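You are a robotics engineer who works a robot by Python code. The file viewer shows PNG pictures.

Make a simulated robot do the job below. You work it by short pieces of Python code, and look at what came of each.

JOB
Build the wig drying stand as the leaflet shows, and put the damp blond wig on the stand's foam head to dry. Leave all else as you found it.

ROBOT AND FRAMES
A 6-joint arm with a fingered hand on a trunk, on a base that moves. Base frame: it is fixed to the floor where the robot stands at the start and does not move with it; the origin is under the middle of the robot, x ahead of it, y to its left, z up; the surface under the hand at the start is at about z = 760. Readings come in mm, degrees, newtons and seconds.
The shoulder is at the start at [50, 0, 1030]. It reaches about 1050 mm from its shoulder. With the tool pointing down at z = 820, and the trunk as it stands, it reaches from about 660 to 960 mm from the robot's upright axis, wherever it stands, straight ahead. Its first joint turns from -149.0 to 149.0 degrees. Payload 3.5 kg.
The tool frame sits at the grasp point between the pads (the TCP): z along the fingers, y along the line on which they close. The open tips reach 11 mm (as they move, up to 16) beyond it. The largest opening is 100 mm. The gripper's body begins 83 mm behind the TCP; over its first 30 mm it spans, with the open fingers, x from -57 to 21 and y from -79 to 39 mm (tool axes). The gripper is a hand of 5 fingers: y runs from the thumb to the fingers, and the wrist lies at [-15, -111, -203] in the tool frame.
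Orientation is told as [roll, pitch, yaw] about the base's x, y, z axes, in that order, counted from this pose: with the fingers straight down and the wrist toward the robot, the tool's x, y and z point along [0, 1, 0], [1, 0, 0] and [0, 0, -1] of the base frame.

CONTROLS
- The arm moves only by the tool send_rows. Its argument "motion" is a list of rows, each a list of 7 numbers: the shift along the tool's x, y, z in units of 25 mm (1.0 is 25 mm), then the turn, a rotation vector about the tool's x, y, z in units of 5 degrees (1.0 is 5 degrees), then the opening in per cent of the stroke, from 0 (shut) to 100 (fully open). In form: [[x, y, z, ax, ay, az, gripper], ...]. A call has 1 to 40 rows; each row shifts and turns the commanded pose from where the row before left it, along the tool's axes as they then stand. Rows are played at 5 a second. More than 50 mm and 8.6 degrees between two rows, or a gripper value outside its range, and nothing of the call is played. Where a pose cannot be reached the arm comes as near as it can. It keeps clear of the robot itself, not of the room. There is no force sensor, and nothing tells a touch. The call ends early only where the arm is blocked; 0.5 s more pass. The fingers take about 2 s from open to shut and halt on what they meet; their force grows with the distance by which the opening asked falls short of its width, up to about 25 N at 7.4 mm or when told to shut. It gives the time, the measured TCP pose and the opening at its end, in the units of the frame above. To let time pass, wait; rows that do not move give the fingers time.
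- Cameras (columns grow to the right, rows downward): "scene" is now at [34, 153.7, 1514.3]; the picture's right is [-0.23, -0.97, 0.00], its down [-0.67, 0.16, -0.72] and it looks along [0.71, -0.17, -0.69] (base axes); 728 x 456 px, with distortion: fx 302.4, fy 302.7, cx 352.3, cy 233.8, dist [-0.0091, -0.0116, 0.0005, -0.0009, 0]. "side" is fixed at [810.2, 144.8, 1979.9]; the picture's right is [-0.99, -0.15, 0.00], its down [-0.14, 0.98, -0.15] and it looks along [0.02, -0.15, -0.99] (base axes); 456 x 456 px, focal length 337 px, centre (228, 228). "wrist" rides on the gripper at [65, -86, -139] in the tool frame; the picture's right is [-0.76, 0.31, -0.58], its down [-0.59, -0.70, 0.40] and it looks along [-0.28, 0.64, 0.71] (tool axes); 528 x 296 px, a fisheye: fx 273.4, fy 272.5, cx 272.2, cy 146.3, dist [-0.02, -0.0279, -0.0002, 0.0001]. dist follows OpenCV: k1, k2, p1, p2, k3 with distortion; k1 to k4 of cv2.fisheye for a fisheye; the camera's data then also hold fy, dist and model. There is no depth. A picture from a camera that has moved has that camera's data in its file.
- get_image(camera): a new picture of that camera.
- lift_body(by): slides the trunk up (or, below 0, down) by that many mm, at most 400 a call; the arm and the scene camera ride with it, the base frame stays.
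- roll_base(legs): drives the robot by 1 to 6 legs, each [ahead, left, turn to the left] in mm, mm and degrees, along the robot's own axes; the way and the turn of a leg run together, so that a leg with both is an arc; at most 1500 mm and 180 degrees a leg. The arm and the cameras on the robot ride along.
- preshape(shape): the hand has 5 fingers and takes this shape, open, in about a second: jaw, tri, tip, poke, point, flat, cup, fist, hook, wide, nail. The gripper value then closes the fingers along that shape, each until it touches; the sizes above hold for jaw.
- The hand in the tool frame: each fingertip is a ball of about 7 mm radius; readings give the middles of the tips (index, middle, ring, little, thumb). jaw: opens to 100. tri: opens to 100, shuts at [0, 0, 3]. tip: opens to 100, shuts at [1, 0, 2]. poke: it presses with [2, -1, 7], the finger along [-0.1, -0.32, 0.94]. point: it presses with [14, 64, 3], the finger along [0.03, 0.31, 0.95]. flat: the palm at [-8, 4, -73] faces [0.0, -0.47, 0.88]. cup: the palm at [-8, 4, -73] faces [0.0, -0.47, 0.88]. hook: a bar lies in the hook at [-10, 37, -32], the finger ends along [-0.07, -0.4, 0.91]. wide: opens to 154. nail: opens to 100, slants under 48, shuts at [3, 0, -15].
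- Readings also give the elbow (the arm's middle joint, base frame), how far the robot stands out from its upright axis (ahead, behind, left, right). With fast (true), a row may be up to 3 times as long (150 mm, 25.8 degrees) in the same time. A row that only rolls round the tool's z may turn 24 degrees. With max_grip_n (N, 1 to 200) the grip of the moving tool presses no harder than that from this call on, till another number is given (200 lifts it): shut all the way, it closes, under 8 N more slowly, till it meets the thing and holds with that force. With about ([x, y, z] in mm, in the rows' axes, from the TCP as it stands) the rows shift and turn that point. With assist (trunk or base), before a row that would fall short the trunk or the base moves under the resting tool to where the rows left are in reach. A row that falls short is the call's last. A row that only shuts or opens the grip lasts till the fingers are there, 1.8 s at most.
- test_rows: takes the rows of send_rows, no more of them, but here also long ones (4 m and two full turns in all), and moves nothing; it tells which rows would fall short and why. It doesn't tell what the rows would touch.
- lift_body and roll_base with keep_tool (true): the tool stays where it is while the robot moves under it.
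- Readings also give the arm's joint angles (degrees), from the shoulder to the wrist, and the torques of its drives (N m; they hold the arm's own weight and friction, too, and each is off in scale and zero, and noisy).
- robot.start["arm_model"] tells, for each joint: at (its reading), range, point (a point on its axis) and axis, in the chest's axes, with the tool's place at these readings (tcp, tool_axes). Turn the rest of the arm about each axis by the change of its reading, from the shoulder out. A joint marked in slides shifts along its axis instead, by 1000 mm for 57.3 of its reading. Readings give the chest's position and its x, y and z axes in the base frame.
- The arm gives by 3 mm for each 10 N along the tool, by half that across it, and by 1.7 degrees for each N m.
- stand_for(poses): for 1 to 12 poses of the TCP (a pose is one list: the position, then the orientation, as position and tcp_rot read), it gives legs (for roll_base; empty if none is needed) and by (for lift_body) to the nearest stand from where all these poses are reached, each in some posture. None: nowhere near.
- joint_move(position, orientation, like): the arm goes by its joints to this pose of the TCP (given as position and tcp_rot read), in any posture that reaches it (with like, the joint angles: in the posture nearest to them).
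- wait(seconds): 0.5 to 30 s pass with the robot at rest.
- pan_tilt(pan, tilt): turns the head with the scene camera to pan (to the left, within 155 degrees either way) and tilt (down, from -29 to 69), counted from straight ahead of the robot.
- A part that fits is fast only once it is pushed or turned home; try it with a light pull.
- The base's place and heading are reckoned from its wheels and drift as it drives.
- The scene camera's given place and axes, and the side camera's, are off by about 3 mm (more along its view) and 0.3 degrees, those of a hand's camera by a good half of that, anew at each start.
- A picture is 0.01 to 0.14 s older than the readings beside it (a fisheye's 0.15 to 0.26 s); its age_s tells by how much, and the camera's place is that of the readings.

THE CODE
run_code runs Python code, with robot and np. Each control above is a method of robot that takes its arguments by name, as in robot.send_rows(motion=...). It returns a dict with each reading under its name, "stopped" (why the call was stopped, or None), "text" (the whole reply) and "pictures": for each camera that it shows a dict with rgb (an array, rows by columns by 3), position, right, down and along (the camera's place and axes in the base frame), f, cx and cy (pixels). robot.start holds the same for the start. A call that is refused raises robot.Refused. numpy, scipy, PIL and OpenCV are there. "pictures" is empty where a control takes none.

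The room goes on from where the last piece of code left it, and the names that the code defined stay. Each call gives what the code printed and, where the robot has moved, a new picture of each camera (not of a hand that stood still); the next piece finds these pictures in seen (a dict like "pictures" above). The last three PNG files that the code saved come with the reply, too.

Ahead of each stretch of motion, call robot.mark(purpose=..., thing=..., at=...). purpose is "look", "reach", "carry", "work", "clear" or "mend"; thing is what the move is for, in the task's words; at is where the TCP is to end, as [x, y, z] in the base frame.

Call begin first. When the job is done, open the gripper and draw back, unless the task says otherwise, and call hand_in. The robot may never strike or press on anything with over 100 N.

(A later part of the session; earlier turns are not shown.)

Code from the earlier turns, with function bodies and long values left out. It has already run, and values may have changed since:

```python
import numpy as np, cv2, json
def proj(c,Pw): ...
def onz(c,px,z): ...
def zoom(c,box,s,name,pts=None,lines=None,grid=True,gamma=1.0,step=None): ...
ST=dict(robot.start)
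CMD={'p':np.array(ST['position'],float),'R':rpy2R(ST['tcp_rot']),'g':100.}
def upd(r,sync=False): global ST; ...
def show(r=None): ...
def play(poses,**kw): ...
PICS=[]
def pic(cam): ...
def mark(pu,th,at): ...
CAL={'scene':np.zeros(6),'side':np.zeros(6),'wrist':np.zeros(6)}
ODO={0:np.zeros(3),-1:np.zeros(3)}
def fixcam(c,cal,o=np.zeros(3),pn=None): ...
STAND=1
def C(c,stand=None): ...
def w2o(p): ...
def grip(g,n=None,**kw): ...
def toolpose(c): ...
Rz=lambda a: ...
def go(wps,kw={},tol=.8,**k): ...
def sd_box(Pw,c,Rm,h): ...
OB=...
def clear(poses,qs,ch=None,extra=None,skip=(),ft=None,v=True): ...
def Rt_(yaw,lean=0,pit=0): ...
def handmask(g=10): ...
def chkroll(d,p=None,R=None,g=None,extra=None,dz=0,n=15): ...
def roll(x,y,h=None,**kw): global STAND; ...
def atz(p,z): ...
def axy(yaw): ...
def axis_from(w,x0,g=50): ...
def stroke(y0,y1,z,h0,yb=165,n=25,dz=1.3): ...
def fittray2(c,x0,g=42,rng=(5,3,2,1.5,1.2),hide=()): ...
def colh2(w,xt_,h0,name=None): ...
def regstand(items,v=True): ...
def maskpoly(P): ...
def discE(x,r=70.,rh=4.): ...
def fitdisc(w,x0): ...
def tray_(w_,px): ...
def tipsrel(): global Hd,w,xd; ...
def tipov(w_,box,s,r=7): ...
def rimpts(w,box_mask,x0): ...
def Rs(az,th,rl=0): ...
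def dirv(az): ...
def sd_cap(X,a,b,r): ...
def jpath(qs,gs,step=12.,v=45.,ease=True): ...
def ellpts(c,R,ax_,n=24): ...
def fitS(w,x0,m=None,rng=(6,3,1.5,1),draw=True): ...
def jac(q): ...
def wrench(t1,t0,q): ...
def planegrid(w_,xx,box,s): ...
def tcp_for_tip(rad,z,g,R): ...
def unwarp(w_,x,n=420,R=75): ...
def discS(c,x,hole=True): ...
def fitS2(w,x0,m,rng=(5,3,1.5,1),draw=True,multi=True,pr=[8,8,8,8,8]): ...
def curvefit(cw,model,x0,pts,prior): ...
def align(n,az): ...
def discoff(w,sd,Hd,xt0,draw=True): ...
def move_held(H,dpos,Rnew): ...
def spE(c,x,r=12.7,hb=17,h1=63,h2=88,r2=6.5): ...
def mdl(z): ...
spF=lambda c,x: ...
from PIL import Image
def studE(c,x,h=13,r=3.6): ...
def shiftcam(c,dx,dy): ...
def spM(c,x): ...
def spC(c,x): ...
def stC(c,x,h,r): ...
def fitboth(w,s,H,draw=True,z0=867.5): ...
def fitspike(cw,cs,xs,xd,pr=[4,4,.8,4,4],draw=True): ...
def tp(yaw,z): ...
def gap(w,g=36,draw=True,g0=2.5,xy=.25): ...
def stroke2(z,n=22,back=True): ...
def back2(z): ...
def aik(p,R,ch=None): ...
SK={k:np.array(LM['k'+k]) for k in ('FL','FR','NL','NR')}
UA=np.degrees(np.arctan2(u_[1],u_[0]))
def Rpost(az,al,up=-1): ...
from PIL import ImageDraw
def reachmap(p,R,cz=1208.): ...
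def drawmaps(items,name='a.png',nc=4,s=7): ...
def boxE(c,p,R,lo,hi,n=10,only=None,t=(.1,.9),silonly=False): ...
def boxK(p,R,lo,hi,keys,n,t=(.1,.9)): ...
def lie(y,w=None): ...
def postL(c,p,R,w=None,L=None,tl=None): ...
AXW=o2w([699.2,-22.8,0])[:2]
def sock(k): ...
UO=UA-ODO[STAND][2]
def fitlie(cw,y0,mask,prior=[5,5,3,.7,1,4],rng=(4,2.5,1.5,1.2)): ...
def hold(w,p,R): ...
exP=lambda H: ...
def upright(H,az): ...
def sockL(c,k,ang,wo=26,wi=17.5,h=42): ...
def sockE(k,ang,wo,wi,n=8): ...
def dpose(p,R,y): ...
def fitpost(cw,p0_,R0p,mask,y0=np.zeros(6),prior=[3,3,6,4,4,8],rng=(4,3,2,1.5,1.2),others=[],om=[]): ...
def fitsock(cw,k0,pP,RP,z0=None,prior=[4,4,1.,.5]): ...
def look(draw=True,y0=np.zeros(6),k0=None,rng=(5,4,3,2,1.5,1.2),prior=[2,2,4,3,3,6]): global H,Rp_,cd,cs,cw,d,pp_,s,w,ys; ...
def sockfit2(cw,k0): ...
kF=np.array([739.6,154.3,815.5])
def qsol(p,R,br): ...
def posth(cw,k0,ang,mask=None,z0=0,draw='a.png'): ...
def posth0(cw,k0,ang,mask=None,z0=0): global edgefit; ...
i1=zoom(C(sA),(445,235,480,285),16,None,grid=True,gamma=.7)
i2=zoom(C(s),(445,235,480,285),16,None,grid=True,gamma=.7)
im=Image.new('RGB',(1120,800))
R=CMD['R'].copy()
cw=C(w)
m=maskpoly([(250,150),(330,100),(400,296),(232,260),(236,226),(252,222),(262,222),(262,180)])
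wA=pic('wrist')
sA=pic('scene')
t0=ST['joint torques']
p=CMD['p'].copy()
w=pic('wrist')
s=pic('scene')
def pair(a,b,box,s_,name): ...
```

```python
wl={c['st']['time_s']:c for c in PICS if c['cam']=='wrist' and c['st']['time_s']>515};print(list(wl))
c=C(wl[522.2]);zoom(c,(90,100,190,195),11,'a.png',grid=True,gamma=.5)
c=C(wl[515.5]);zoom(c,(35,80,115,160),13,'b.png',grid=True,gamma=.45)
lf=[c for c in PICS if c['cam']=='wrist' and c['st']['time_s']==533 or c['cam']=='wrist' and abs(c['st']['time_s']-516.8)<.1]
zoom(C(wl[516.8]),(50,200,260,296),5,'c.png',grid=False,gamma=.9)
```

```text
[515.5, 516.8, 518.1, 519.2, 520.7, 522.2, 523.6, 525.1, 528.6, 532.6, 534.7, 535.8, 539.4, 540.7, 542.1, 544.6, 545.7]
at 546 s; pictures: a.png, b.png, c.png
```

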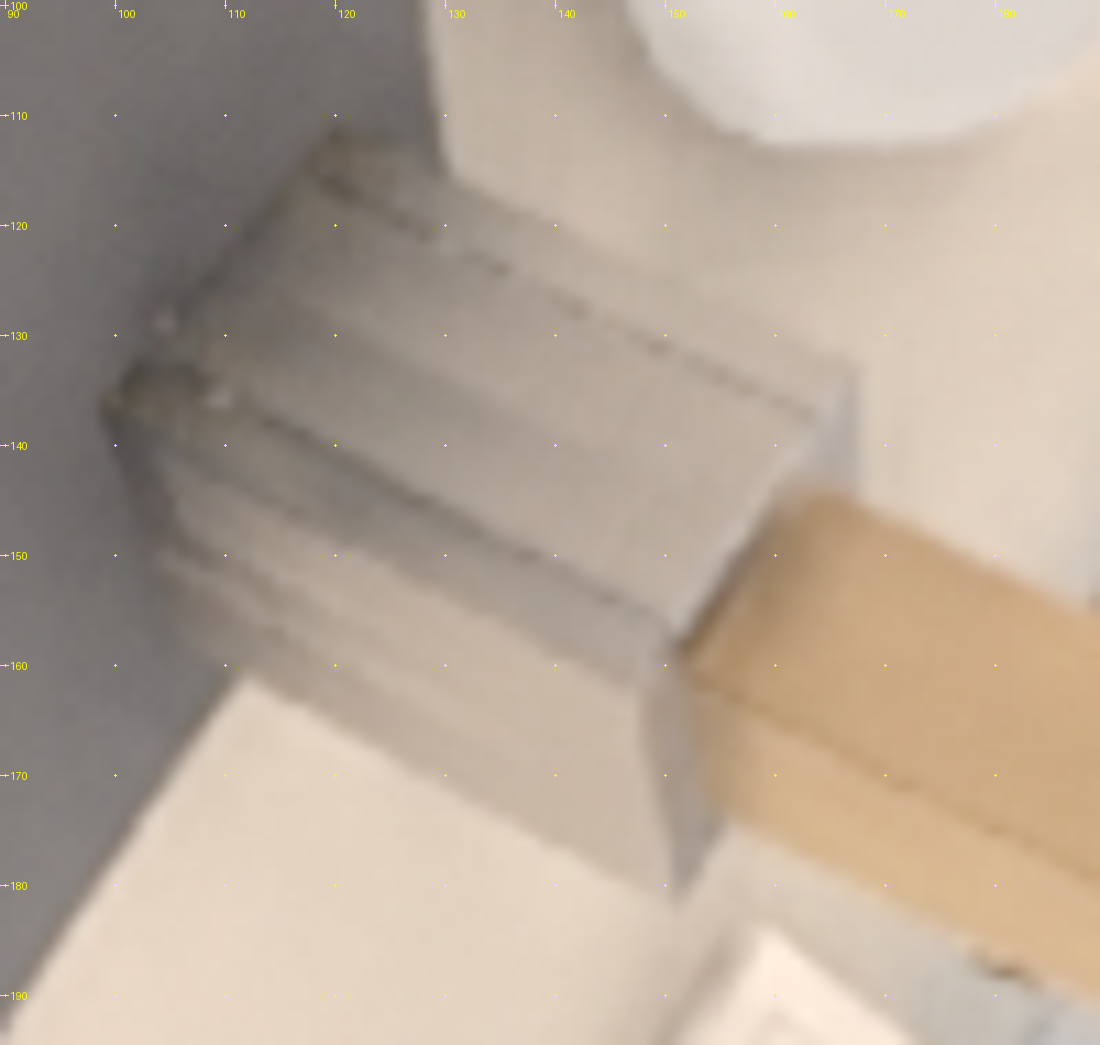

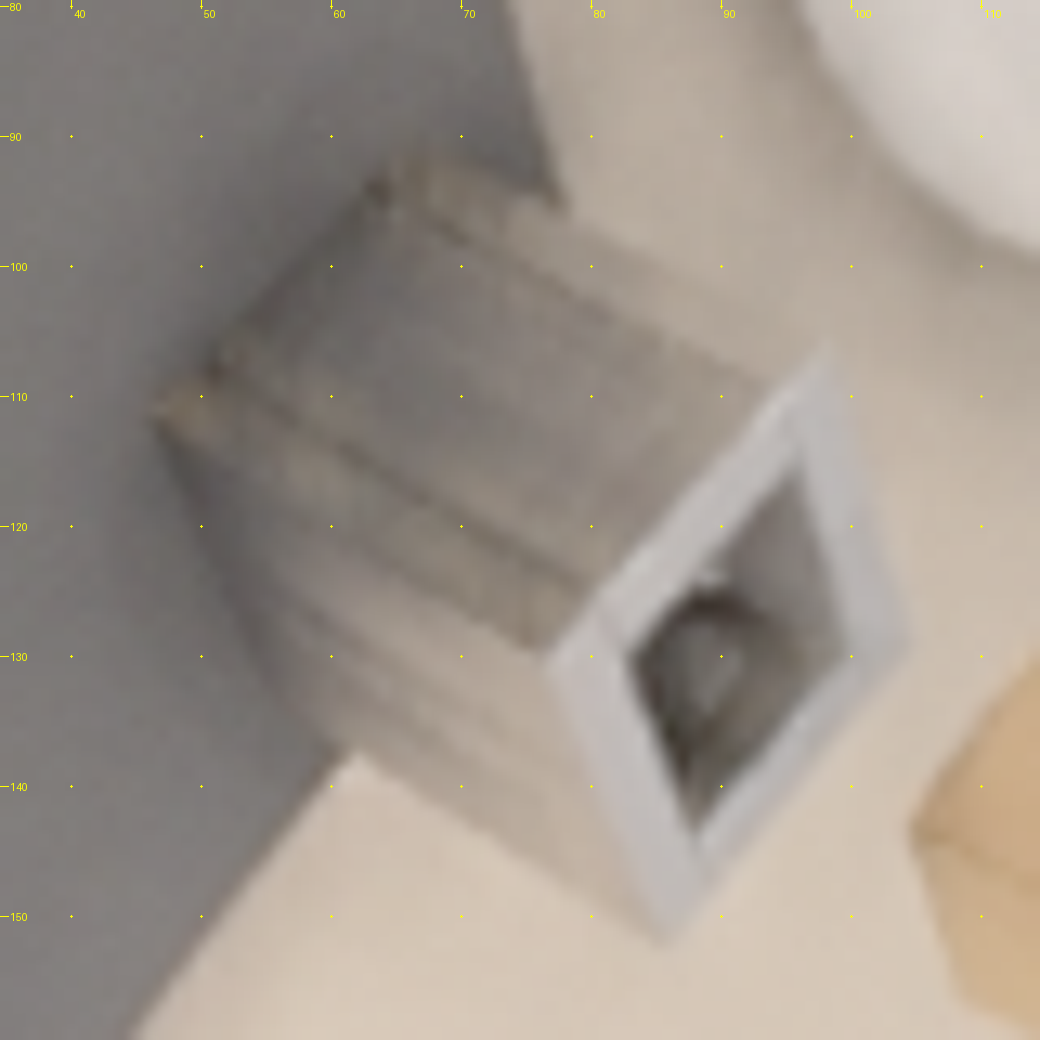

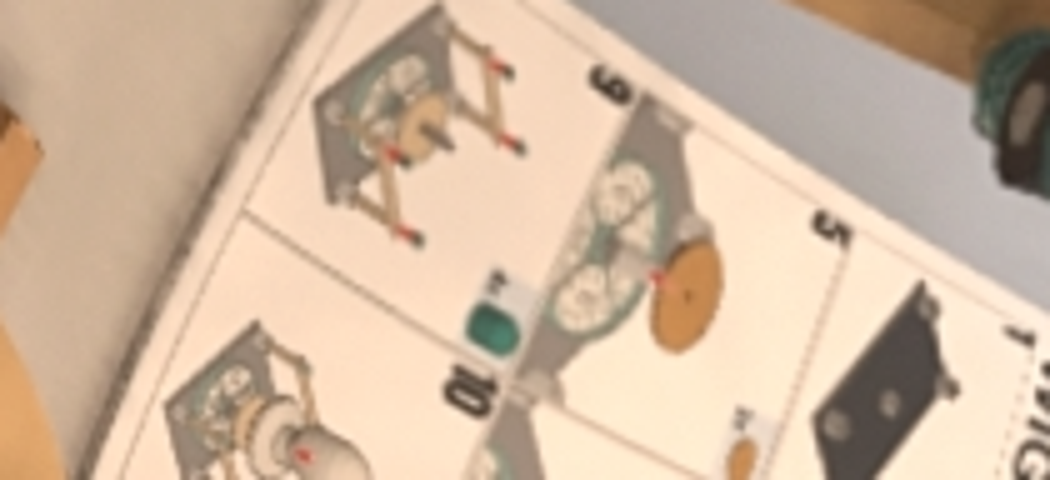

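```python
def sockC(y):
    R=Rz(UO);p=np.array(y[:3]);h=y[3];a=13.35
    return [np.array([p+R@[sx*a,sy*a,z_]]) for z_ in (0,-h) for sx,sy in ((-1,1),(-1,-1),(1,-1))]
c=C(wl[522.2]);ya=curvefit(c,sockC,[740,153.5,814.5,42],[(0,[(167.3,132.7)]),(1,[(147.5,162)]),(2,[(151,182.5)]),(3,[(119.8,110.7)]),(4,[(98.7,137)])],[5,5,5,5])
sh=curvefit(c,lambda y:[np.array([ya[:3]+Rz(UO)@[-8,8,y[0]]+[y[1],y[2],0]])],[88,0,0],[(0,[(290,201)])],[9,.7,.7])
c=C(wl[515.5]);yb=curvefit(c,sockC,[740,153.5,814.5,42],[(0,[(98,106.3)]),(1,[(76.2,130.7)]),(2,[(85.5,152.4)]),(3,[(66,90.5)]),(4,[(46,111.5)])],[5,5,5,5])
print(toolpose(wl[522.2])[0])
```

```text
curvefit [742.8 154.2 812.3  42.1] [ 0.2  0.2 -0.6  0.7  0.1 -0.3  0.5 -0.1 -0.1 -0.3]
curvefit [93.4  1.1 -0.8] [ 0.1 -0.2]
curvefit [743.4 154.8 811.6  42.5] [-0.1 -0.  -0.  -0.1  0.2  0.1  0.1 -0.1 -0.1  0.1]
[734.2 150.9 890.3]
at 546 s; pictures: none, as the robot has not moved
```

```python
R=CMD['R'].copy();p=atz(CMD['p'],0)
b=clear([(atz(p,845),R,36)],[qsol(atz(p,845),R,0)])
mark('work','post',atz(p,840))
r=play([(atz(p,921),R,0),(atz(p,917),R,0)])
r=play([(atz(p,917),R,38)]);print(ST['fingertips'])
t0=ST['joint torques']
r=play([(atz(p,z_),R,38) for z_ in (908,893,878,867,860,855,851,848)])
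print(ST['fingertips'],wrench(ST['joint torques'],t0,ST['joint angles']))
w=pic('wrist');s=pic('scene');zoom(C(w),(170,130,330,270),6,'a.png',grid=True,gamma=.6);zoom(C(s),(440,225,500,290),14,'b.png',grid=True,gamma=.7)
```

```text
clear {'sockets': (17, 0, 12), 'postFL': (-14, 0, 4)}
t 546.6 stop None pos [740.3 151.7 916.5] rot [-0.2, 0.0, 42.0] w 0.6 | err [ 0.8 -0.1 -0.5] [-0.2 -0.1  0. ] q [42.0, 82.7, 0.0, 12.6, -142.7, 79.9, 90.9] base [96.8, 523.2, 0.8] chz 1208.7
t 548.3 stop None pos [740.5 151.3 915.9] rot [-0.2, 0.0, 42.0] w 40.9 | err [ 1.  -0.5 -1.1] [-0.2 -0.1  0. ] q [42.0, 82.7, 0.0, 12.6, -142.7, 79.9, 90.9] base [96.8, 523.2, 0.8] chz 1208.6
[[9.1, 25.8, 3.6], [-8.2, 26.1, 2.8], [-23.5, -16.7, -41.8], [-32.8, -15.2, -49.2], [-0.3, -26.9, 3.3]]
t 550.2 stop None pos [740.3 151.9 849.1] rot [-0.2, 0.0, 42.0] w 41.0 | err [0.8 0.1 1.1] [-0.2 -0.1  0. ] q [42.1, 77.2, 0.0, 13.3, -141.9, 75.6, 87.5] base [96.8, 523.2, 0.8] chz 1208.6
[[9.1, 25.8, 3.6], [-8.2, 26.1, 2.8], [-24.1, -17.2, -39.8], [-33.2, -16.1, -48.8], [-0.3, -26.9, 3.3]] [ 2.1 -1.8 -0.3  0.5  0.4  0.3]
at 550 s; pictures: scene, wrist, side, a.png, b.png
```

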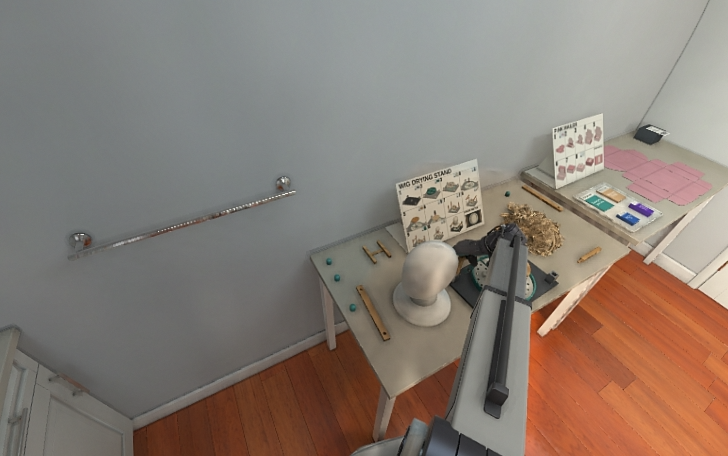

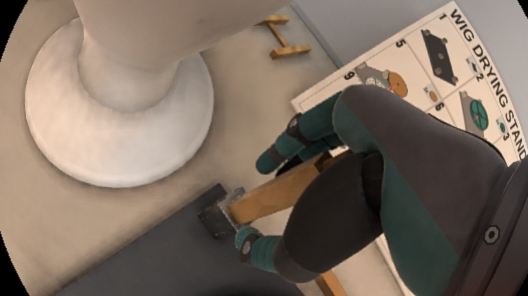

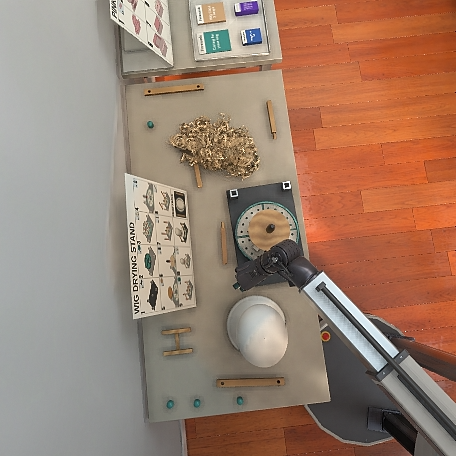

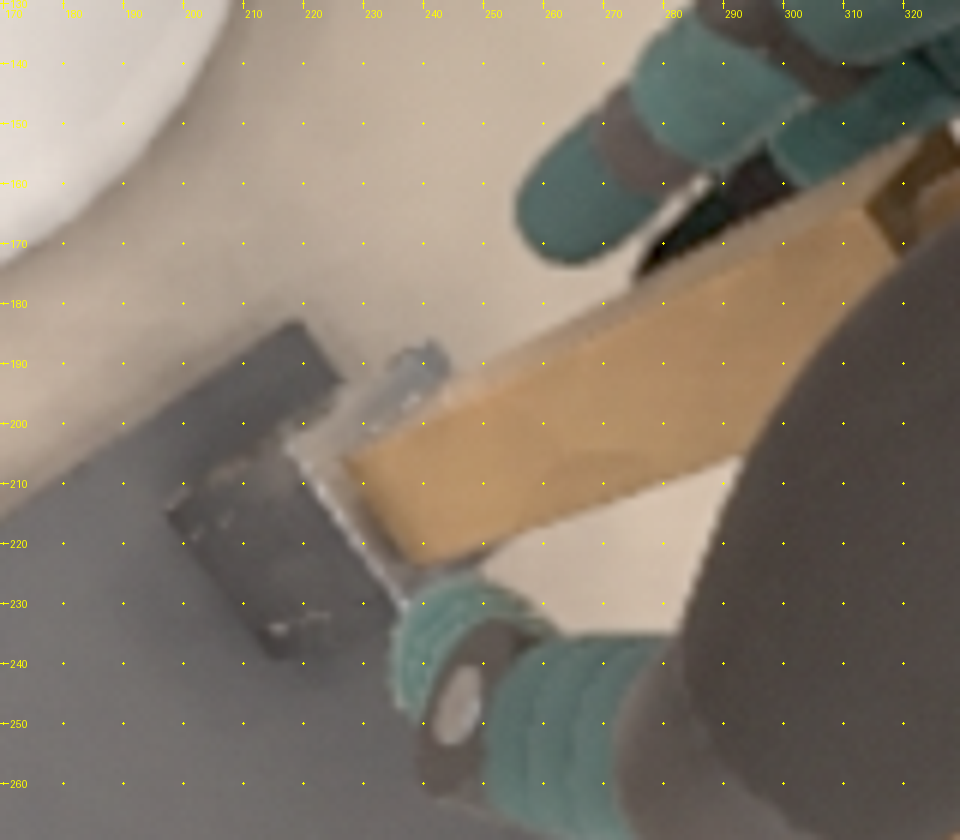

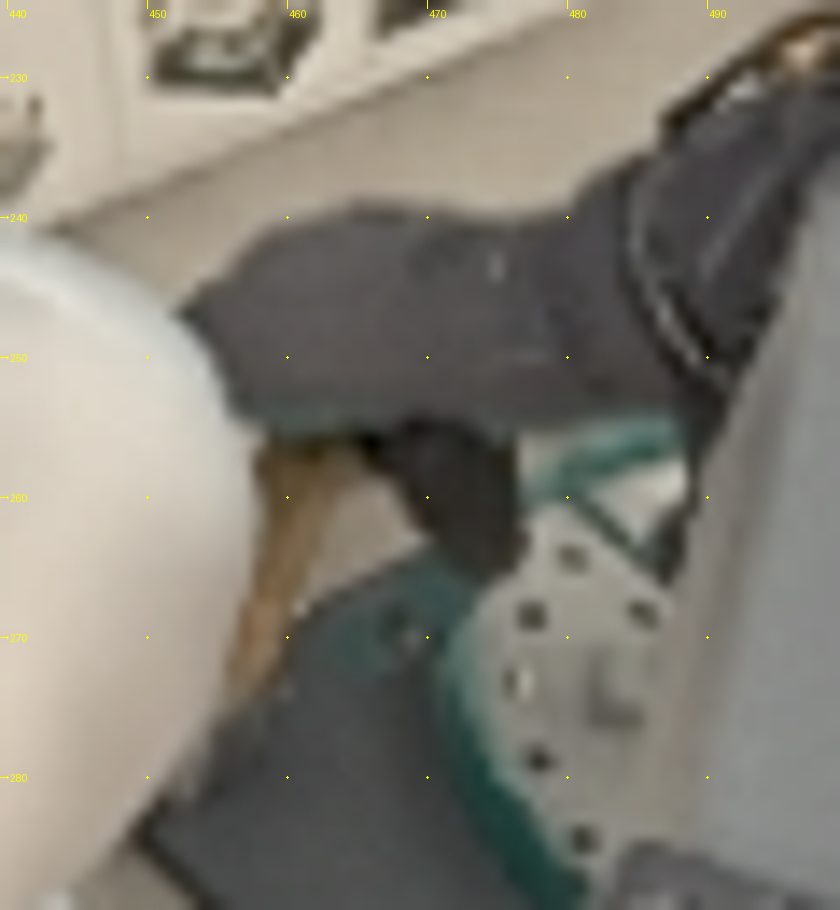

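```python
wB=w;t0=ST['joint torques'];z=848
for i in range(4):
    r=play([(atz(p,z-2.5),R,38),(atz(p,z-5),R,38)]);z-=5
    f=wrench(ST['joint torques'],t0,ST['joint angles']);print(f)
    if ST['position'][2]-z>6 or r['stopped']:break
w=pic('wrist');pair(wB,w,(190,130,340,250),4,'a.png')
```

```text
t 550.8 stop None pos [740.4 151.  845. ] rot [-0.3, 0.0, 42.0] w 41.0 | err [ 0.9 -0.8  2. ] [-0.2 -0.2  0. ] q [42.1, 77.0, 0.0, 13.3, -141.9, 75.4, 87.3] base [96.8, 523.2, 0.8] chz 1208.8
[ 0.4  1.1  4.9 -0.1  0.1  0. ]
t 551.5 stop None pos [739.5 153.9 843.6] rot [-0.3, -0.1, 42.0] w 41.0 | err [0.  2.1 5.6] [-0.2 -0.3  0. ] q [42.0, 76.8, 0.0, 13.3, -141.8, 75.1, 87.2] base [96.8, 523.2, 0.8] chz 1209.3
[ 0.4  0.2 11.   0.  -0.1  0. ]
t 552.2 stop None pos [741.1 153.6 842.3] rot [-0.3, -0.1, 42.0] w 41.0 | err [1.6 1.8 9.3] [-0.2 -0.3  0. ] q [41.9, 76.6, 0.0, 13.4, -141.8, 74.9, 87.2] base [96.8, 523.2, 0.8] chz 1209.0
[ 0.1  0.6 20.   0.1 -0.3  0. ]
at 552 s; pictures: scene, wrist, side, a.png
```

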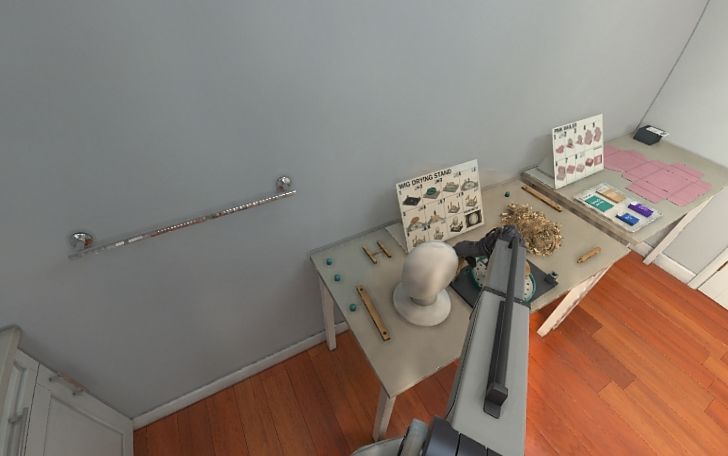

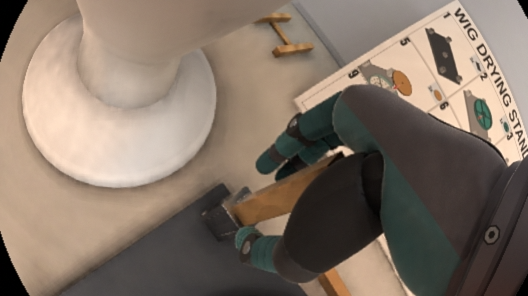

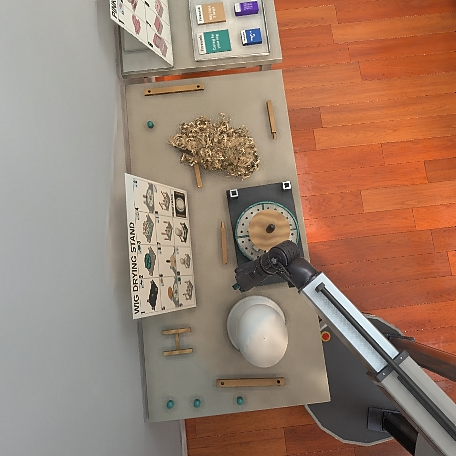

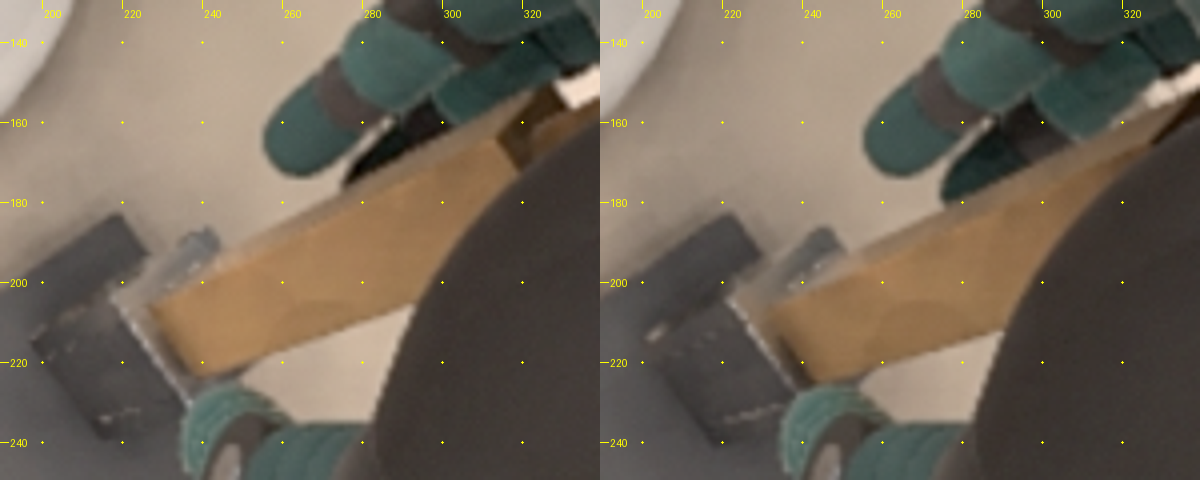

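```python
wB=w
for i in range(3):
    r=play([(atz(p,z-3.3)+[.5*(i+1),.5*(i+1),0],R,38)]);z-=3.3
    f=wrench(ST['joint torques'],t0,ST['joint angles']);print(f)
    if r['stopped']:break
w=pic('wrist');pair(wB,w,(190,130,340,250),4,'a.png')
```

```text
t 552.8 stop None pos [742.  155.8 842.4] rot [-0.3, 0.1, 42.0] w 41.0 | err [ 2.   3.5 12.7] [-0.3 -0.1  0. ] q [41.8, 76.6, 0.0, 13.4, -142.0, 74.8, 87.3] base [96.8, 523.2, 0.8] chz 1209.0
[ 1.3  1.5 25.5 -0.  -0.3 -0. ]
t 553.4 stop None pos [742.1 156.  841.4] rot [-0.4, 0.2, 42.0] w 41.0 | err [ 1.6  3.2 15. ] [-0.4 -0.1  0. ] q [41.6, 76.5, 0.0, 13.4, -142.1, 74.6, 87.3] base [96.8, 523.2, 0.8] chz 1209.0
[ 2.1  2.1 31.4 -0.2  0.1 -0. ]
t 553.8 stop None pos [743.4 156.7 838.9] rot [-0.5, 0.3, 42.0] w 41.0 | err [ 2.4  3.4 15.8] [-0.6 -0.1  0. ] q [41.5, 76.4, 0.0, 13.5, -142.2, 74.5, 87.4] base [96.8, 523.2, 0.8] chz 1209.0
[ 1.5  1.7 36.3 -0.  -0.1  0. ]
at 554 s; pictures: scene, wrist, side, a.png
```

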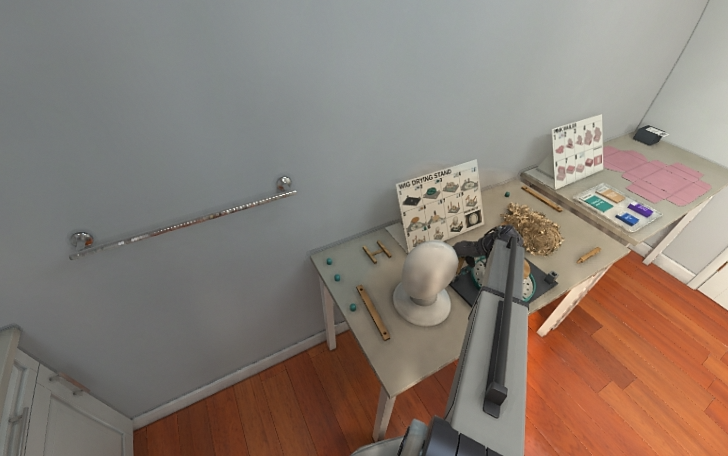

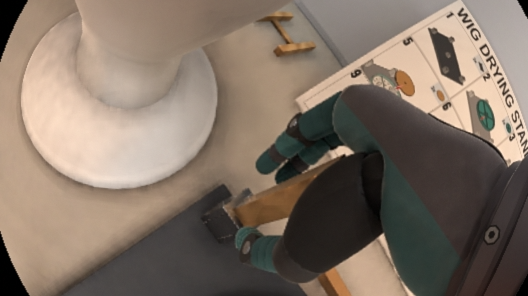

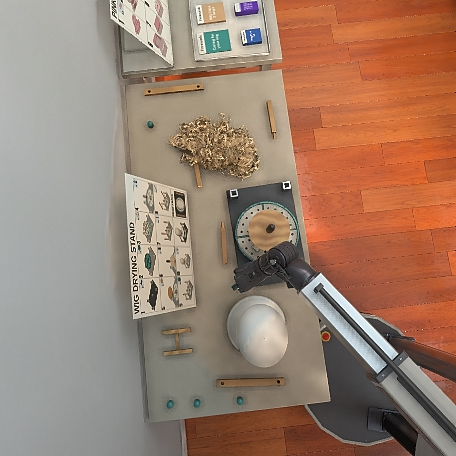

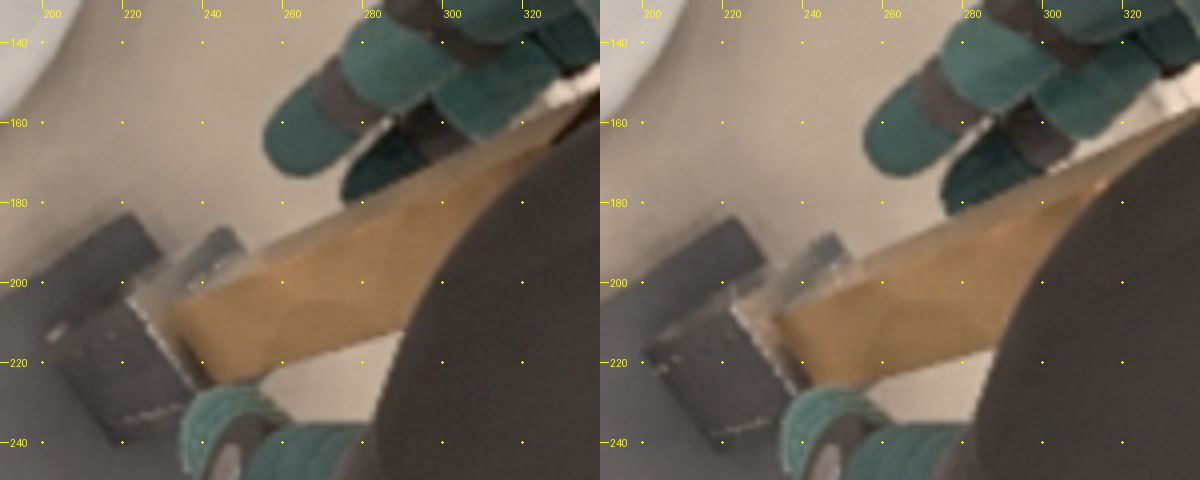

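```python
r=play([(atz(p,z_),R,38) for z_ in (830,840,850,858)])
wC=pic('wrist')
grip(0,8)
wA=pic('wrist');t0=ST['joint torques']
r=play([(atz(p,858+dz),R,0) for dz in (2,4.5,7,8)])
print(ST['fingertips'],wrench(ST['joint torques'],t0,ST['joint angles']))
w=pic('wrist');pair(wA,w,(190,130,340,250),4,'a.png')
m=maskpoly([(250,150),(330,100),(330,140),(290,180),(250,182)])|maskpoly([(232,226),(262,222),(284,230),(292,200),(330,160),(400,160),(400,296),(232,296)])
posth(C(wC),kF,UO,m,draw='b.png')
```

```text
t 555.0 stop None pos [741.  152.  859.5] rot [-0.3, 0.0, 42.0] w 41.0 | err [1.5 0.2 1.5] [-0.2 -0.2  0. ] q [42.0, 78.1, 0.0, 13.2, -142.1, 76.2, 88.1] base [96.8, 523.2, 0.8] chz 1208.8
t 556.9 stop None pos [741.1 152.1 859.4] rot [-0.3, 0.0, 42.0] w 15.6 | err [1.6 0.3 1.4] [-0.2 -0.2  0. ] q [42.0, 78.0, 0.0, 13.2, -142.1, 76.2, 88.1] base [96.8, 523.2, 0.8] chz 1208.9
tips [[8.8, 15.1, 4.1], [-7.4, 13.5, 4.5], [-24.1, -17.2, -39.8], [-33.2, -16.1, -48.8], [-0.4, -17.4, 2.8]]
t 558.2 stop None pos [739.9 152.2 865.4] rot [-0.2, 0.0, 42.0] w 12.6 | err [ 0.4  0.4 -0.6] [-0.2 -0.1  0. ] q [42.0, 78.6, 0.0, 13.1, -142.2, 76.7, 88.4] base [96.8, 523.3, 0.8] chz 1208.9
[[8.4, 10.9, 3.9], [-9.2, 11.9, 4.0], [-22.8, -19.8, -52.6], [-31.5, -16.7, -60.7], [1.4, -13.1, 3.2]] [-1.7  2.9 -4.9  0.  -0.1 -0. ]
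fit [739.65, 153.65, 816.43, 87.47, 0.06, -0.37] sd [0.51, 0.11, 1.02, 1.28, 0.14, 0.57] n 63 med px 0.16
at 558 s; pictures: scene, wrist, side, a.png, b.png
```

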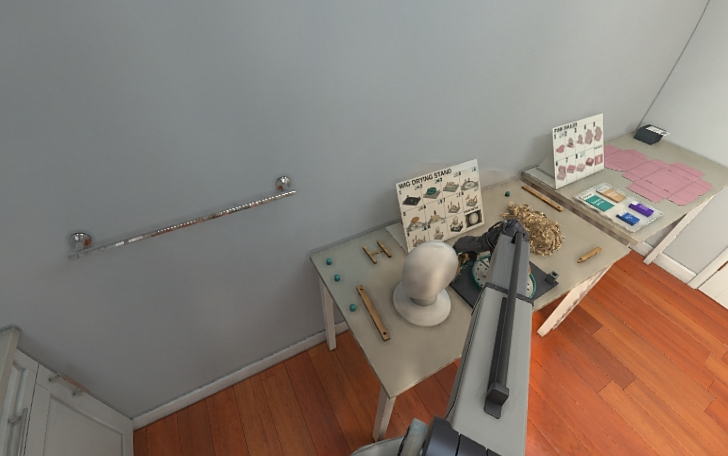

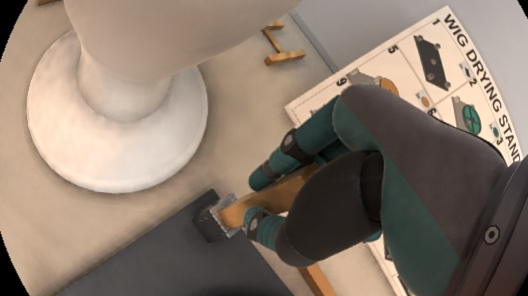

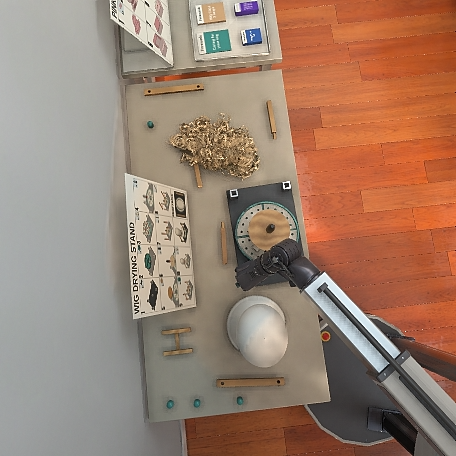

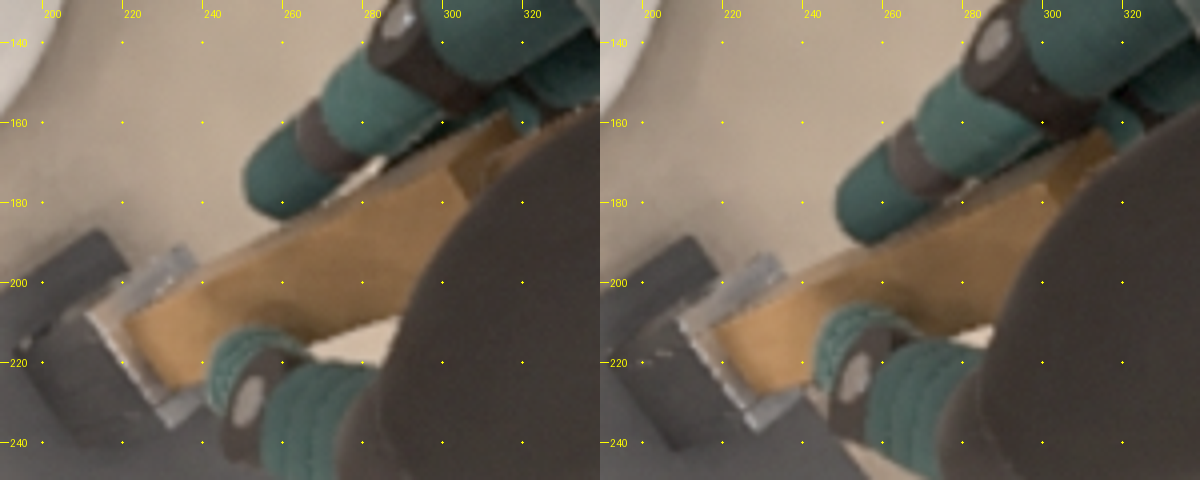

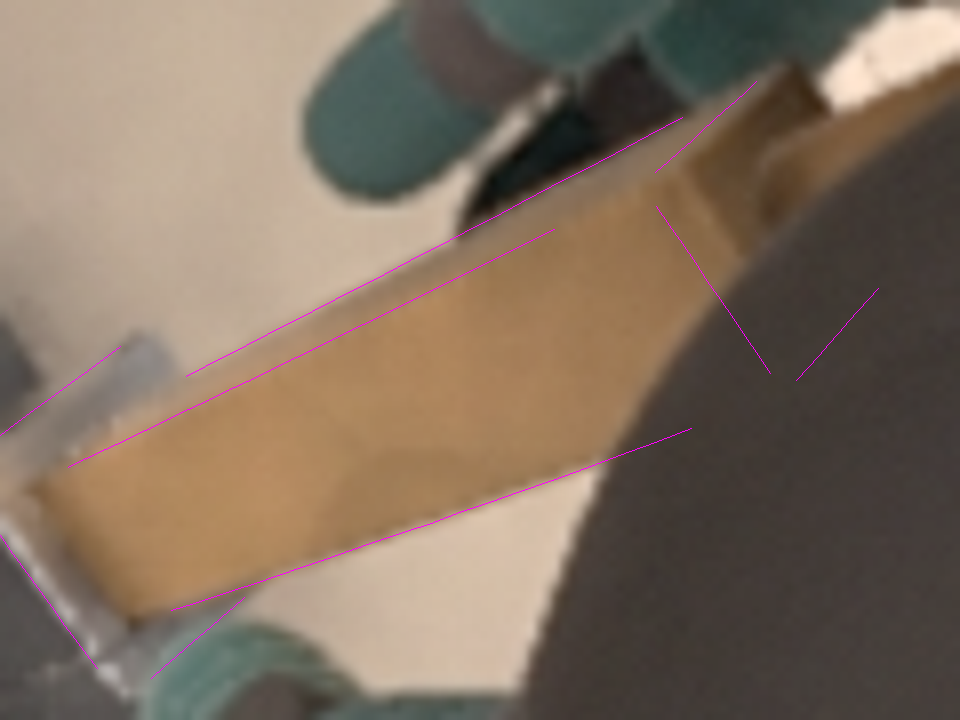

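```python
def standof(c):
    b=c['st']['robot x, y, heading'];return b
rows_=[]
for i,c in enumerate(PICS):
    if c['cam']!='wrist':continue
    b=c['st']['robot x, y, heading'];t=c['st']['time_s']
    st_=3 if b[1]>400 else (1 if b[1]<-100 else (0 if t<100 and abs(b[0])<1 else 2))
    cc=fixcam(c,CAL['wrist'],ODO[st_])
    for k,v in SK.items():
        dv=cc['position']-v;ang=np.degrees(np.arctan2(np.hypot(dv[0],dv[1]),dv[2]));q=proj(cc,v)[0]
        if ang<24 and 15<q[0]<515 and 10<q[1]<286 and not handmask(40)[int(q[1]),int(q[0])] and (cc['along']@-dv)>0:rows_.append((round(ang),round(np.linalg.norm(dv)),i,k,t,st_,q.round(0)))
for r_ in sorted(rows_,key=lambda r:r[1])[:40]:print(r_)
```

```text
(24, 263, 166, 'FL', 535.8, 3, array([202., 226.]))
(24, 265, 168, 'FL', 539.4, 3, array([204., 227.]))
(24, 268, 164, 'FL', 534.7, 3, array([201., 224.]))
(23, 268, 170, 'FL', 540.7, 3, array([202., 228.]))
(22, 288, 172, 'FL', 542.1, 3, array([197., 228.]))
(21, 300, 162, 'FL', 532.6, 3, array([193., 231.]))
at 558 s; pictures: none, as the robot has not moved
```

```python
d=pic('side');cd=fixcam(d,CAL['side'])
def lieW(y):return lie(y)
P0={'B':[849,82,262,761.5],'C':[955,-175,292,761.5],'D':[752,-548,103,761.5]}
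PW_={}
for k,y0_ in P0.items():
    q=proj(cd,lie(y0_)[0]+lie(y0_)[1][:,2]*70)[0].round()
    PW_[k]=zoom(cd,(q[0]-20,q[1]-30,q[0]+20,q[1]+30),10,None,lines=postL(cd,*lie(y0_)),grid=True)
im=Image.new('RGB',(1200,600));[im.paste(PW_[k],(400*i,0)) for i,k in enumerate(PW_)];im.save('a.png')
```

```text
at 558 s; pictures: a.png
```

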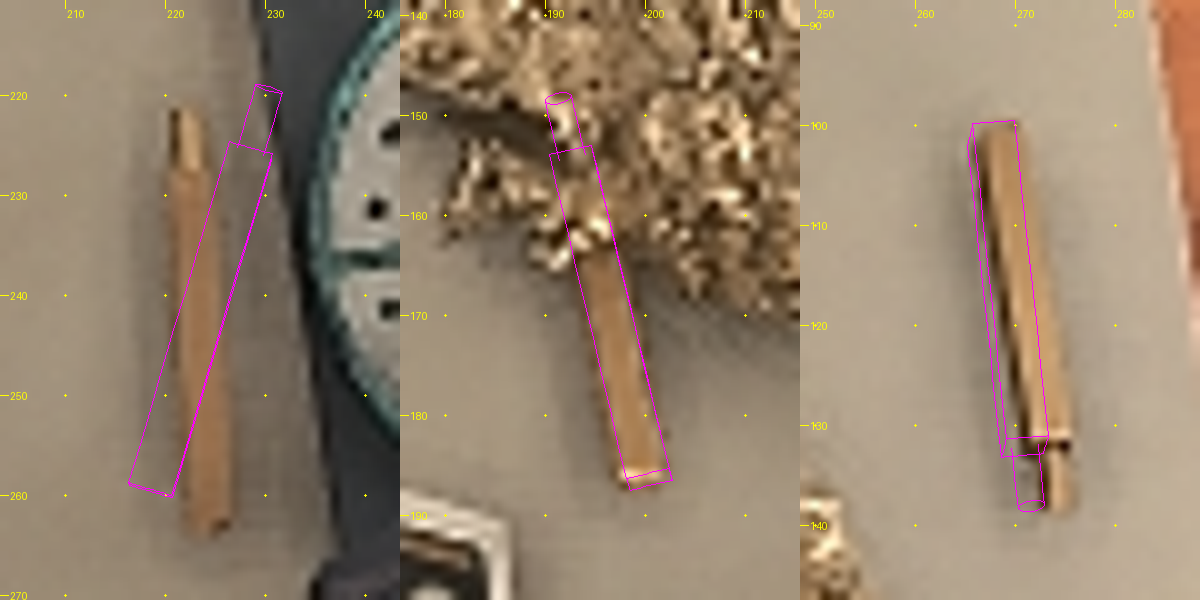

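```python
def from2(c,pa,pb,z=777.5):
    a=onz(c,pa,z);b=onz(c,pb,z);e=b-a;return [a[0],a[1],np.degrees(np.arctan2(e[1],e[0]))%360,761.5]
PS={'B':from2(cd,(224.5,263.7),(222.5,227.5)),'C':from2(cd,(199.6,186.2),(194.6,164)),'D':from2(cd,(268.6,99.7),(273.4,131.5))};print({k:np.round(v,1) for k,v in PS.items()})
def gpose(y,sg=111,al=22,z=774):
    p,R=lie(y);return atz(p+R[:,2]*sg,z),Rt_(y[2]+90,al)
xs_=np.arange(-50,331,20);ys_=np.arange(-700,-99,20)
def rmap(p,R,br=None,cz=1208.):
    return np.array([[max(m for q,m in aik(p,R,(np.array([xx,yy,cz]),np.eye(3))) if br is None or q[5]*br>0) for xx in xs_] for yy in ys_])
T={}
T['B']=rmap(*gpose(PS['B']),-1);T['C']=rmap(*gpose(PS['C'],62),-1);T['D']=rmap(*gpose(PS['D']),-1);T['D+']=rmap(*gpose(PS['D']),1)
for k,az in (('FR',0),('NL',0),('NR',0),('NR',270),('NL',270),('NL',90)):
    T[k+str(az)]=np.minimum(rmap(atz(SK[k],845),Rpost(UA+az,22)),rmap(atz(SK[k],950),Rpost(UA+az,22)))
T['all']=np.min([T[k] for k in('B','C','FR0','NL0','NR270')]+[np.maximum(T['D'],T['D+'])],0)
def drawmaps(items,name='a.png',nc=4,s=9):
    Wd,Hh=len(ys_)*s+10,len(xs_)*s+24;im=Image.new('RGB',(Wd*nc,Hh*(-(-len(items)//nc))),(30,30,30));d=ImageDraw.Draw(im)
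    for n,(t,Mg) in enumerate(items):
        ox,oy=(n%nc)*Wd+5,(n//nc)*Hh+18;d.text((ox,oy-14),t,fill=(255,255,255))
        for a in range(len(ys_)):
            for b in range(len(xs_)):
                m=Mg[a,b];col=(60,60,60) if m<0 else (200,120,0) if m<5 else (200,200,0) if m<12 else (0,190,0)
                X=ox+(len(ys_)-1-a)*s;Y=oy+(len(xs_)-1-b)*s;d.rectangle([X,Y,X+s-1,Y+s-1],fill=col)
        st=xs_[1]-xs_[0]
        for xx,yy in [(97,523),(0,0),(160,-430)]:
            X=ox+(ys_[-1]-yy)/st*s+s/2;Y=oy+(xs_[-1]-xx)/st*s+s/2
            if ox<X<ox+Wd:d.line([X-4,Y,X+4,Y],fill=(255,0,255));d.line([X,Y-4,X,Y+4],fill=(255,0,255))
    im.save(name)
drawmaps(list(T.items()));i,j=np.unravel_index(T['all'].argmax(),T['all'].shape);print(xs_[j],ys_[i],T['all'].max())
```

```text
{'B': array([825.8,  94. , 281.5, 761.5]), 'C': array([ 957.3, -173.3,  291.2,  761.5]), 'D': array([ 749.1, -548.4,  105.2,  761.5])}
230 -560 8.146473637630876
at 558 s; pictures: a.png
```

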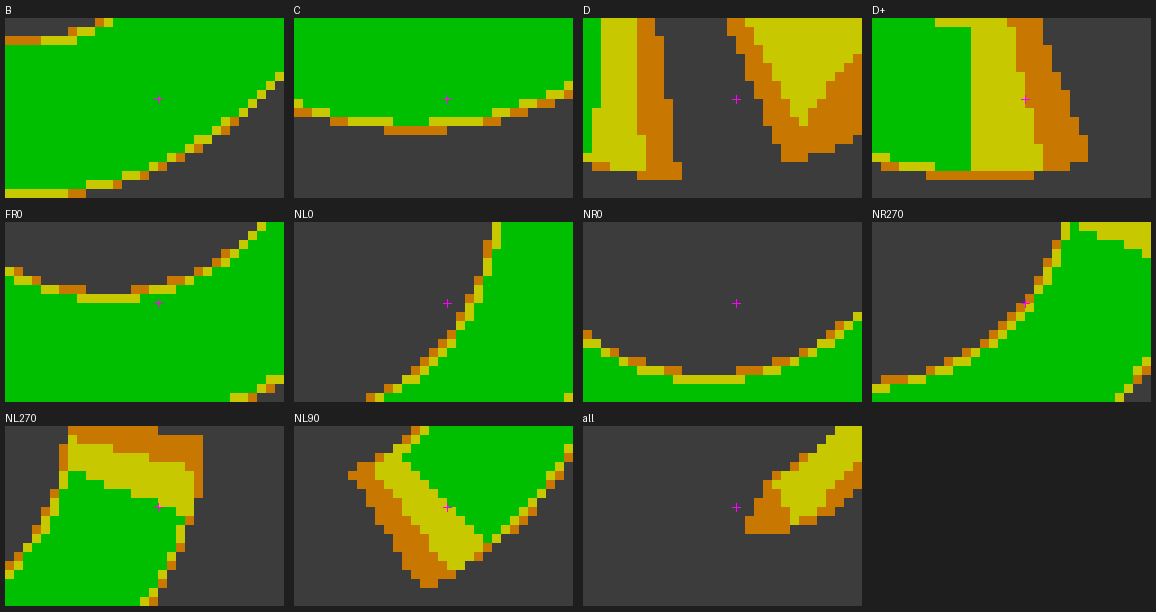

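```python
def listq(bx,by):
    ch=(np.array([bx-3,by,1208.]),np.eye(3))
    f=lambda n,p,R:print(n,[(q[[0,1,3,4,5,6]].round(0).astype(int).tolist(),round(m)) for q,m in aik(p,R,ch)])
    f('B',*gpose(PS['B']));f('C',*gpose(PS['C'],62));f('D',*gpose(PS['D']));f('Dup',*gpose(PS['D'],z=860))
    for k,az in (('FR',0),('NL',0),('NL',90),('NR',0),('NR',270)):
        for z in (850,950):f('%s%d z%d'%(k,az,z),atz(SK[k],z),Rpost(UA+az,22))
    for k in ('FR','NL','NR'):
        for yaw in (17,107,-73):f('%s vert %d'%(k,yaw),atz(SK[k],850),Rt_(yaw))
listq(185,-535)
```

```text
B [([-38, 69, 13, 180, 27, -146], -16), ([-38, 69, 13, 0, -27, 34], 31)]
C [([-15, 70, 15, -144, 38, 159], 13), ([-15, 70, 15, 36, -38, -21], 32)]
D [([-20, 68, 10, 165, 107, 13], -1), ([-20, 68, 10, -15, -107, -167], 5)]
Dup [([-20, 75, 9, 164, 114, 11], 0), ([-20, 75, 9, -16, -114, -169], 1)]
FR0 z850 [([-26, 62, 5, -76, 30, -13], 24), ([-26, 62, 5, 104, -30, 167], 5)]
FR0 z950 [([-26, 72, 3, -93, 29, 7], 30), ([-26, 72, 3, 87, -29, -173], -1)]
NL0 z850 [([-68, 62, 5, 48, 16, -120], 24), ([-68, 62, 5, -132, -16, 60], 24)]
NL0 z950 [([-68, 71, 2, 86, 12, -158], 14), ([-68, 71, 2, -94, -12, 22], 25)]
NL90 z850 [([-45, 68, 14, -110, 94, -10], 21), ([-45, 68, 14, 70, -94, 170], 2)]
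NL90 z950 [([-45, 76, 13, -110, 96, -3], 19), ([-45, 76, 13, 70, -96, 177], -5)]
NR0 z850 [([-31, 50, -4, -51, 31, -38], -36), ([-31, 50, -4, 129, -31, 142], -36)]
NR0 z950 [([-31, 62, -7, -71, 25, -15], -68), ([-31, 62, -7, 109, -25, 165], -68)]
NR270 z850 [([-61, 63, 7, 108, 87, -139], 25), ([-61, 63, 7, -72, -87, 41], 25)]
NR270 z950 [([-61, 72, 4, 108, 89, -148], 24), ([-61, 72, 4, -72, -89, 32], 26)]
FR vert 17 [([-34, 75, 8, 164, 41, -154], 0), ([-34, 75, 8, -16, -41, 26], 37)]
FR vert 107 [([-23, 78, 14, -142, 76, 87], 22), ([-23, 78, 14, 38, -76, -93], 39)]
FR vert -73 [([-41, 78, 15, 146, 94, -64], 18), ([-41, 78, 15, -34, -94, 116], 21)]
NL vert 17 [([-69, 76, 9, 145, 56, -114], 19), ([-69, 76, 9, -35, -56, 66], 38)]
NL vert 107 [([-54, 76, 10, -145, 57, 113], 19), ([-54, 76, 10, 35, -57, -67], 38)]
NL vert -73 [([-69, 79, 18, 157, 108, -39], 7), ([-69, 79, 18, -23, -108, 141], 7)]
NR vert 17 [([-41, 70, -2, 156, 38, -141], -19), ([-41, 70, -2, -24, -38, 39], -19)]
NR vert 107 [([-26, 73, 3, -141, 71, 86], 23), ([-26, 73, 3, 39, -71, -94], 32)]
NR vert -73 [([-49, 75, 6, 149, 96, -55], 15), ([-49, 75, 6, -31, -96, 125], 19)]
at 558 s; pictures: none, as the robot has not moved
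```

```python
R=CMD['R'].copy();p=atz(CMD['p'],0)
r=play([(atz(p,z_),R,0) for z_ in (862,858,855)])
mark('clear','post',atz(p,1000))
r=play([(atz(p,855),R,36)])
r=go([(atz(p,1000),R,38)],v=36)
OB['postFL']=lambda X:sd_box(X,atz(SK['FL'],852),Rz(UA),np.array([8,8,78.]))
tgt=w2o([185,-535,0]);print(tgt)
chkroll(tgt[:2]-np.array(ST['robot x, y, heading'][:2]),n=40)
```

```text
t 559.2 stop None pos [739.9 152.8 860.8] rot [-0.3, -0.3, 42.1] w 9.1 | err [0.4 1.  5.8] [-0.  -0.4  0.1] q [42.1, 78.0, 0.0, 13.1, -141.9, 76.3, 87.9] base [96.8, 523.2, 0.8] chz 1208.4
t 561.1 stop None pos [740.  151.1 855.3] rot [-0.2, 0.0, 42.0] w 38.7 | err [ 0.5 -0.7  0.3] [-0.2 -0.1  0. ] q [42.1, 77.8, 0.0, 13.2, -142.1, 76.1, 87.8] base [96.8, 523.2, 0.8] chz 1208.3
t 562.9 stop None pos [739.5 154.  999.5] rot [-0.2, 0.0, 42.0] w 39.0 | err [ 0.   2.2 -0.5] [-0.2 -0.1  0. ] q [41.9, 89.5, 0.0, 12.2, -143.2, 85.3, 95.2] base [96.8, 523.2, 0.8] chz 1208.3
[ 199.4 -530.     0. ]
roll clear {'spike': (53, np.float64(0.15), 11), 'postFL': (61, np.float64(0.0), 12)}
at 563 s; pictures: scene, wrist, side
```

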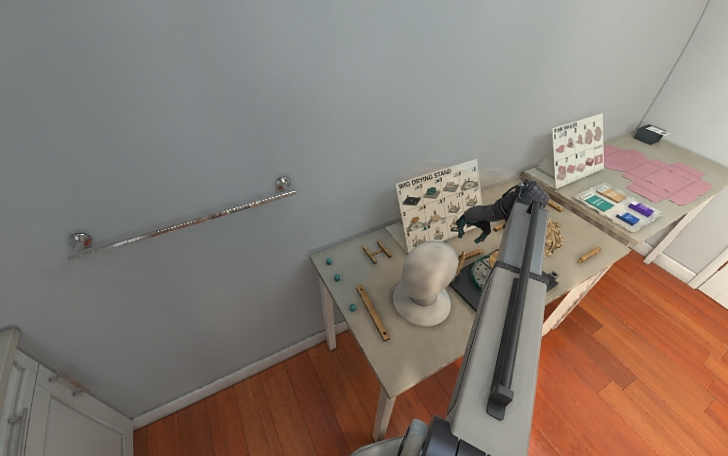

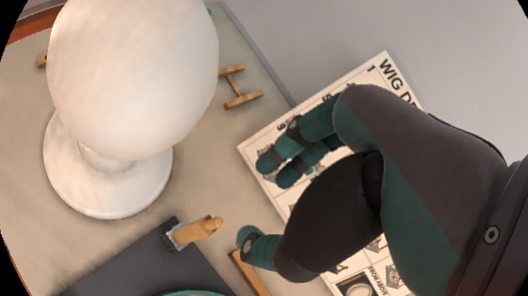

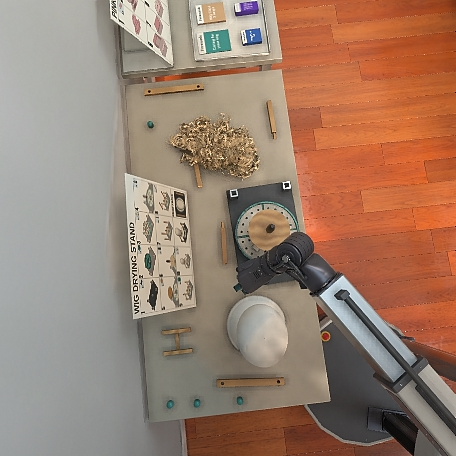

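```python
mark('reach','post',[848,-15,774])
r=roll(192,-532)
r=robot.pan_tilt(pan=28,tilt=52);upd(r);show(r)
s=pic('scene');d=pic('side')
cs=fixcam(s,CAL['scene'],ODO[STAND])
zoom(cs,(200,100,520,330),4,'a.png',pts=[SK[k] for k in SK]+[[*AXW,942]],grid=True)
```

```text
t 568.6 stop None pos [ 825.4 -946.8 1000.5] rot [-0.2, 0.0, 41.5] w 39.0 | err [0. 0. 0.] [0. 0. 0.] q [41.9, 89.5, 0.0, 12.2, -143.2, 85.3, 95.2] base [185.5, -570.8, 0.2] chz 1210.0
cmd [ 824.2 -947.5  999.7] [-0.2 -0.  41.5] shift [-1.2 -0.7 -0.8] meas-cmd [1.2 0.7 0.8] [-0.  0. -0.]
t 570.0 stop None pos [ 825.3 -947.  1000.3] rot [-0.2, 0.0, 41.5] w 39.0 | err [1.1 0.5 0.6] [-0.  0. -0.] q [41.9, 89.5, 0.0, 12.2, -143.2, 85.3, 95.2] base [185.5, -570.6, 0.2] chz 1210.0
at 570 s; pictures: scene, wrist, side, a.png
```

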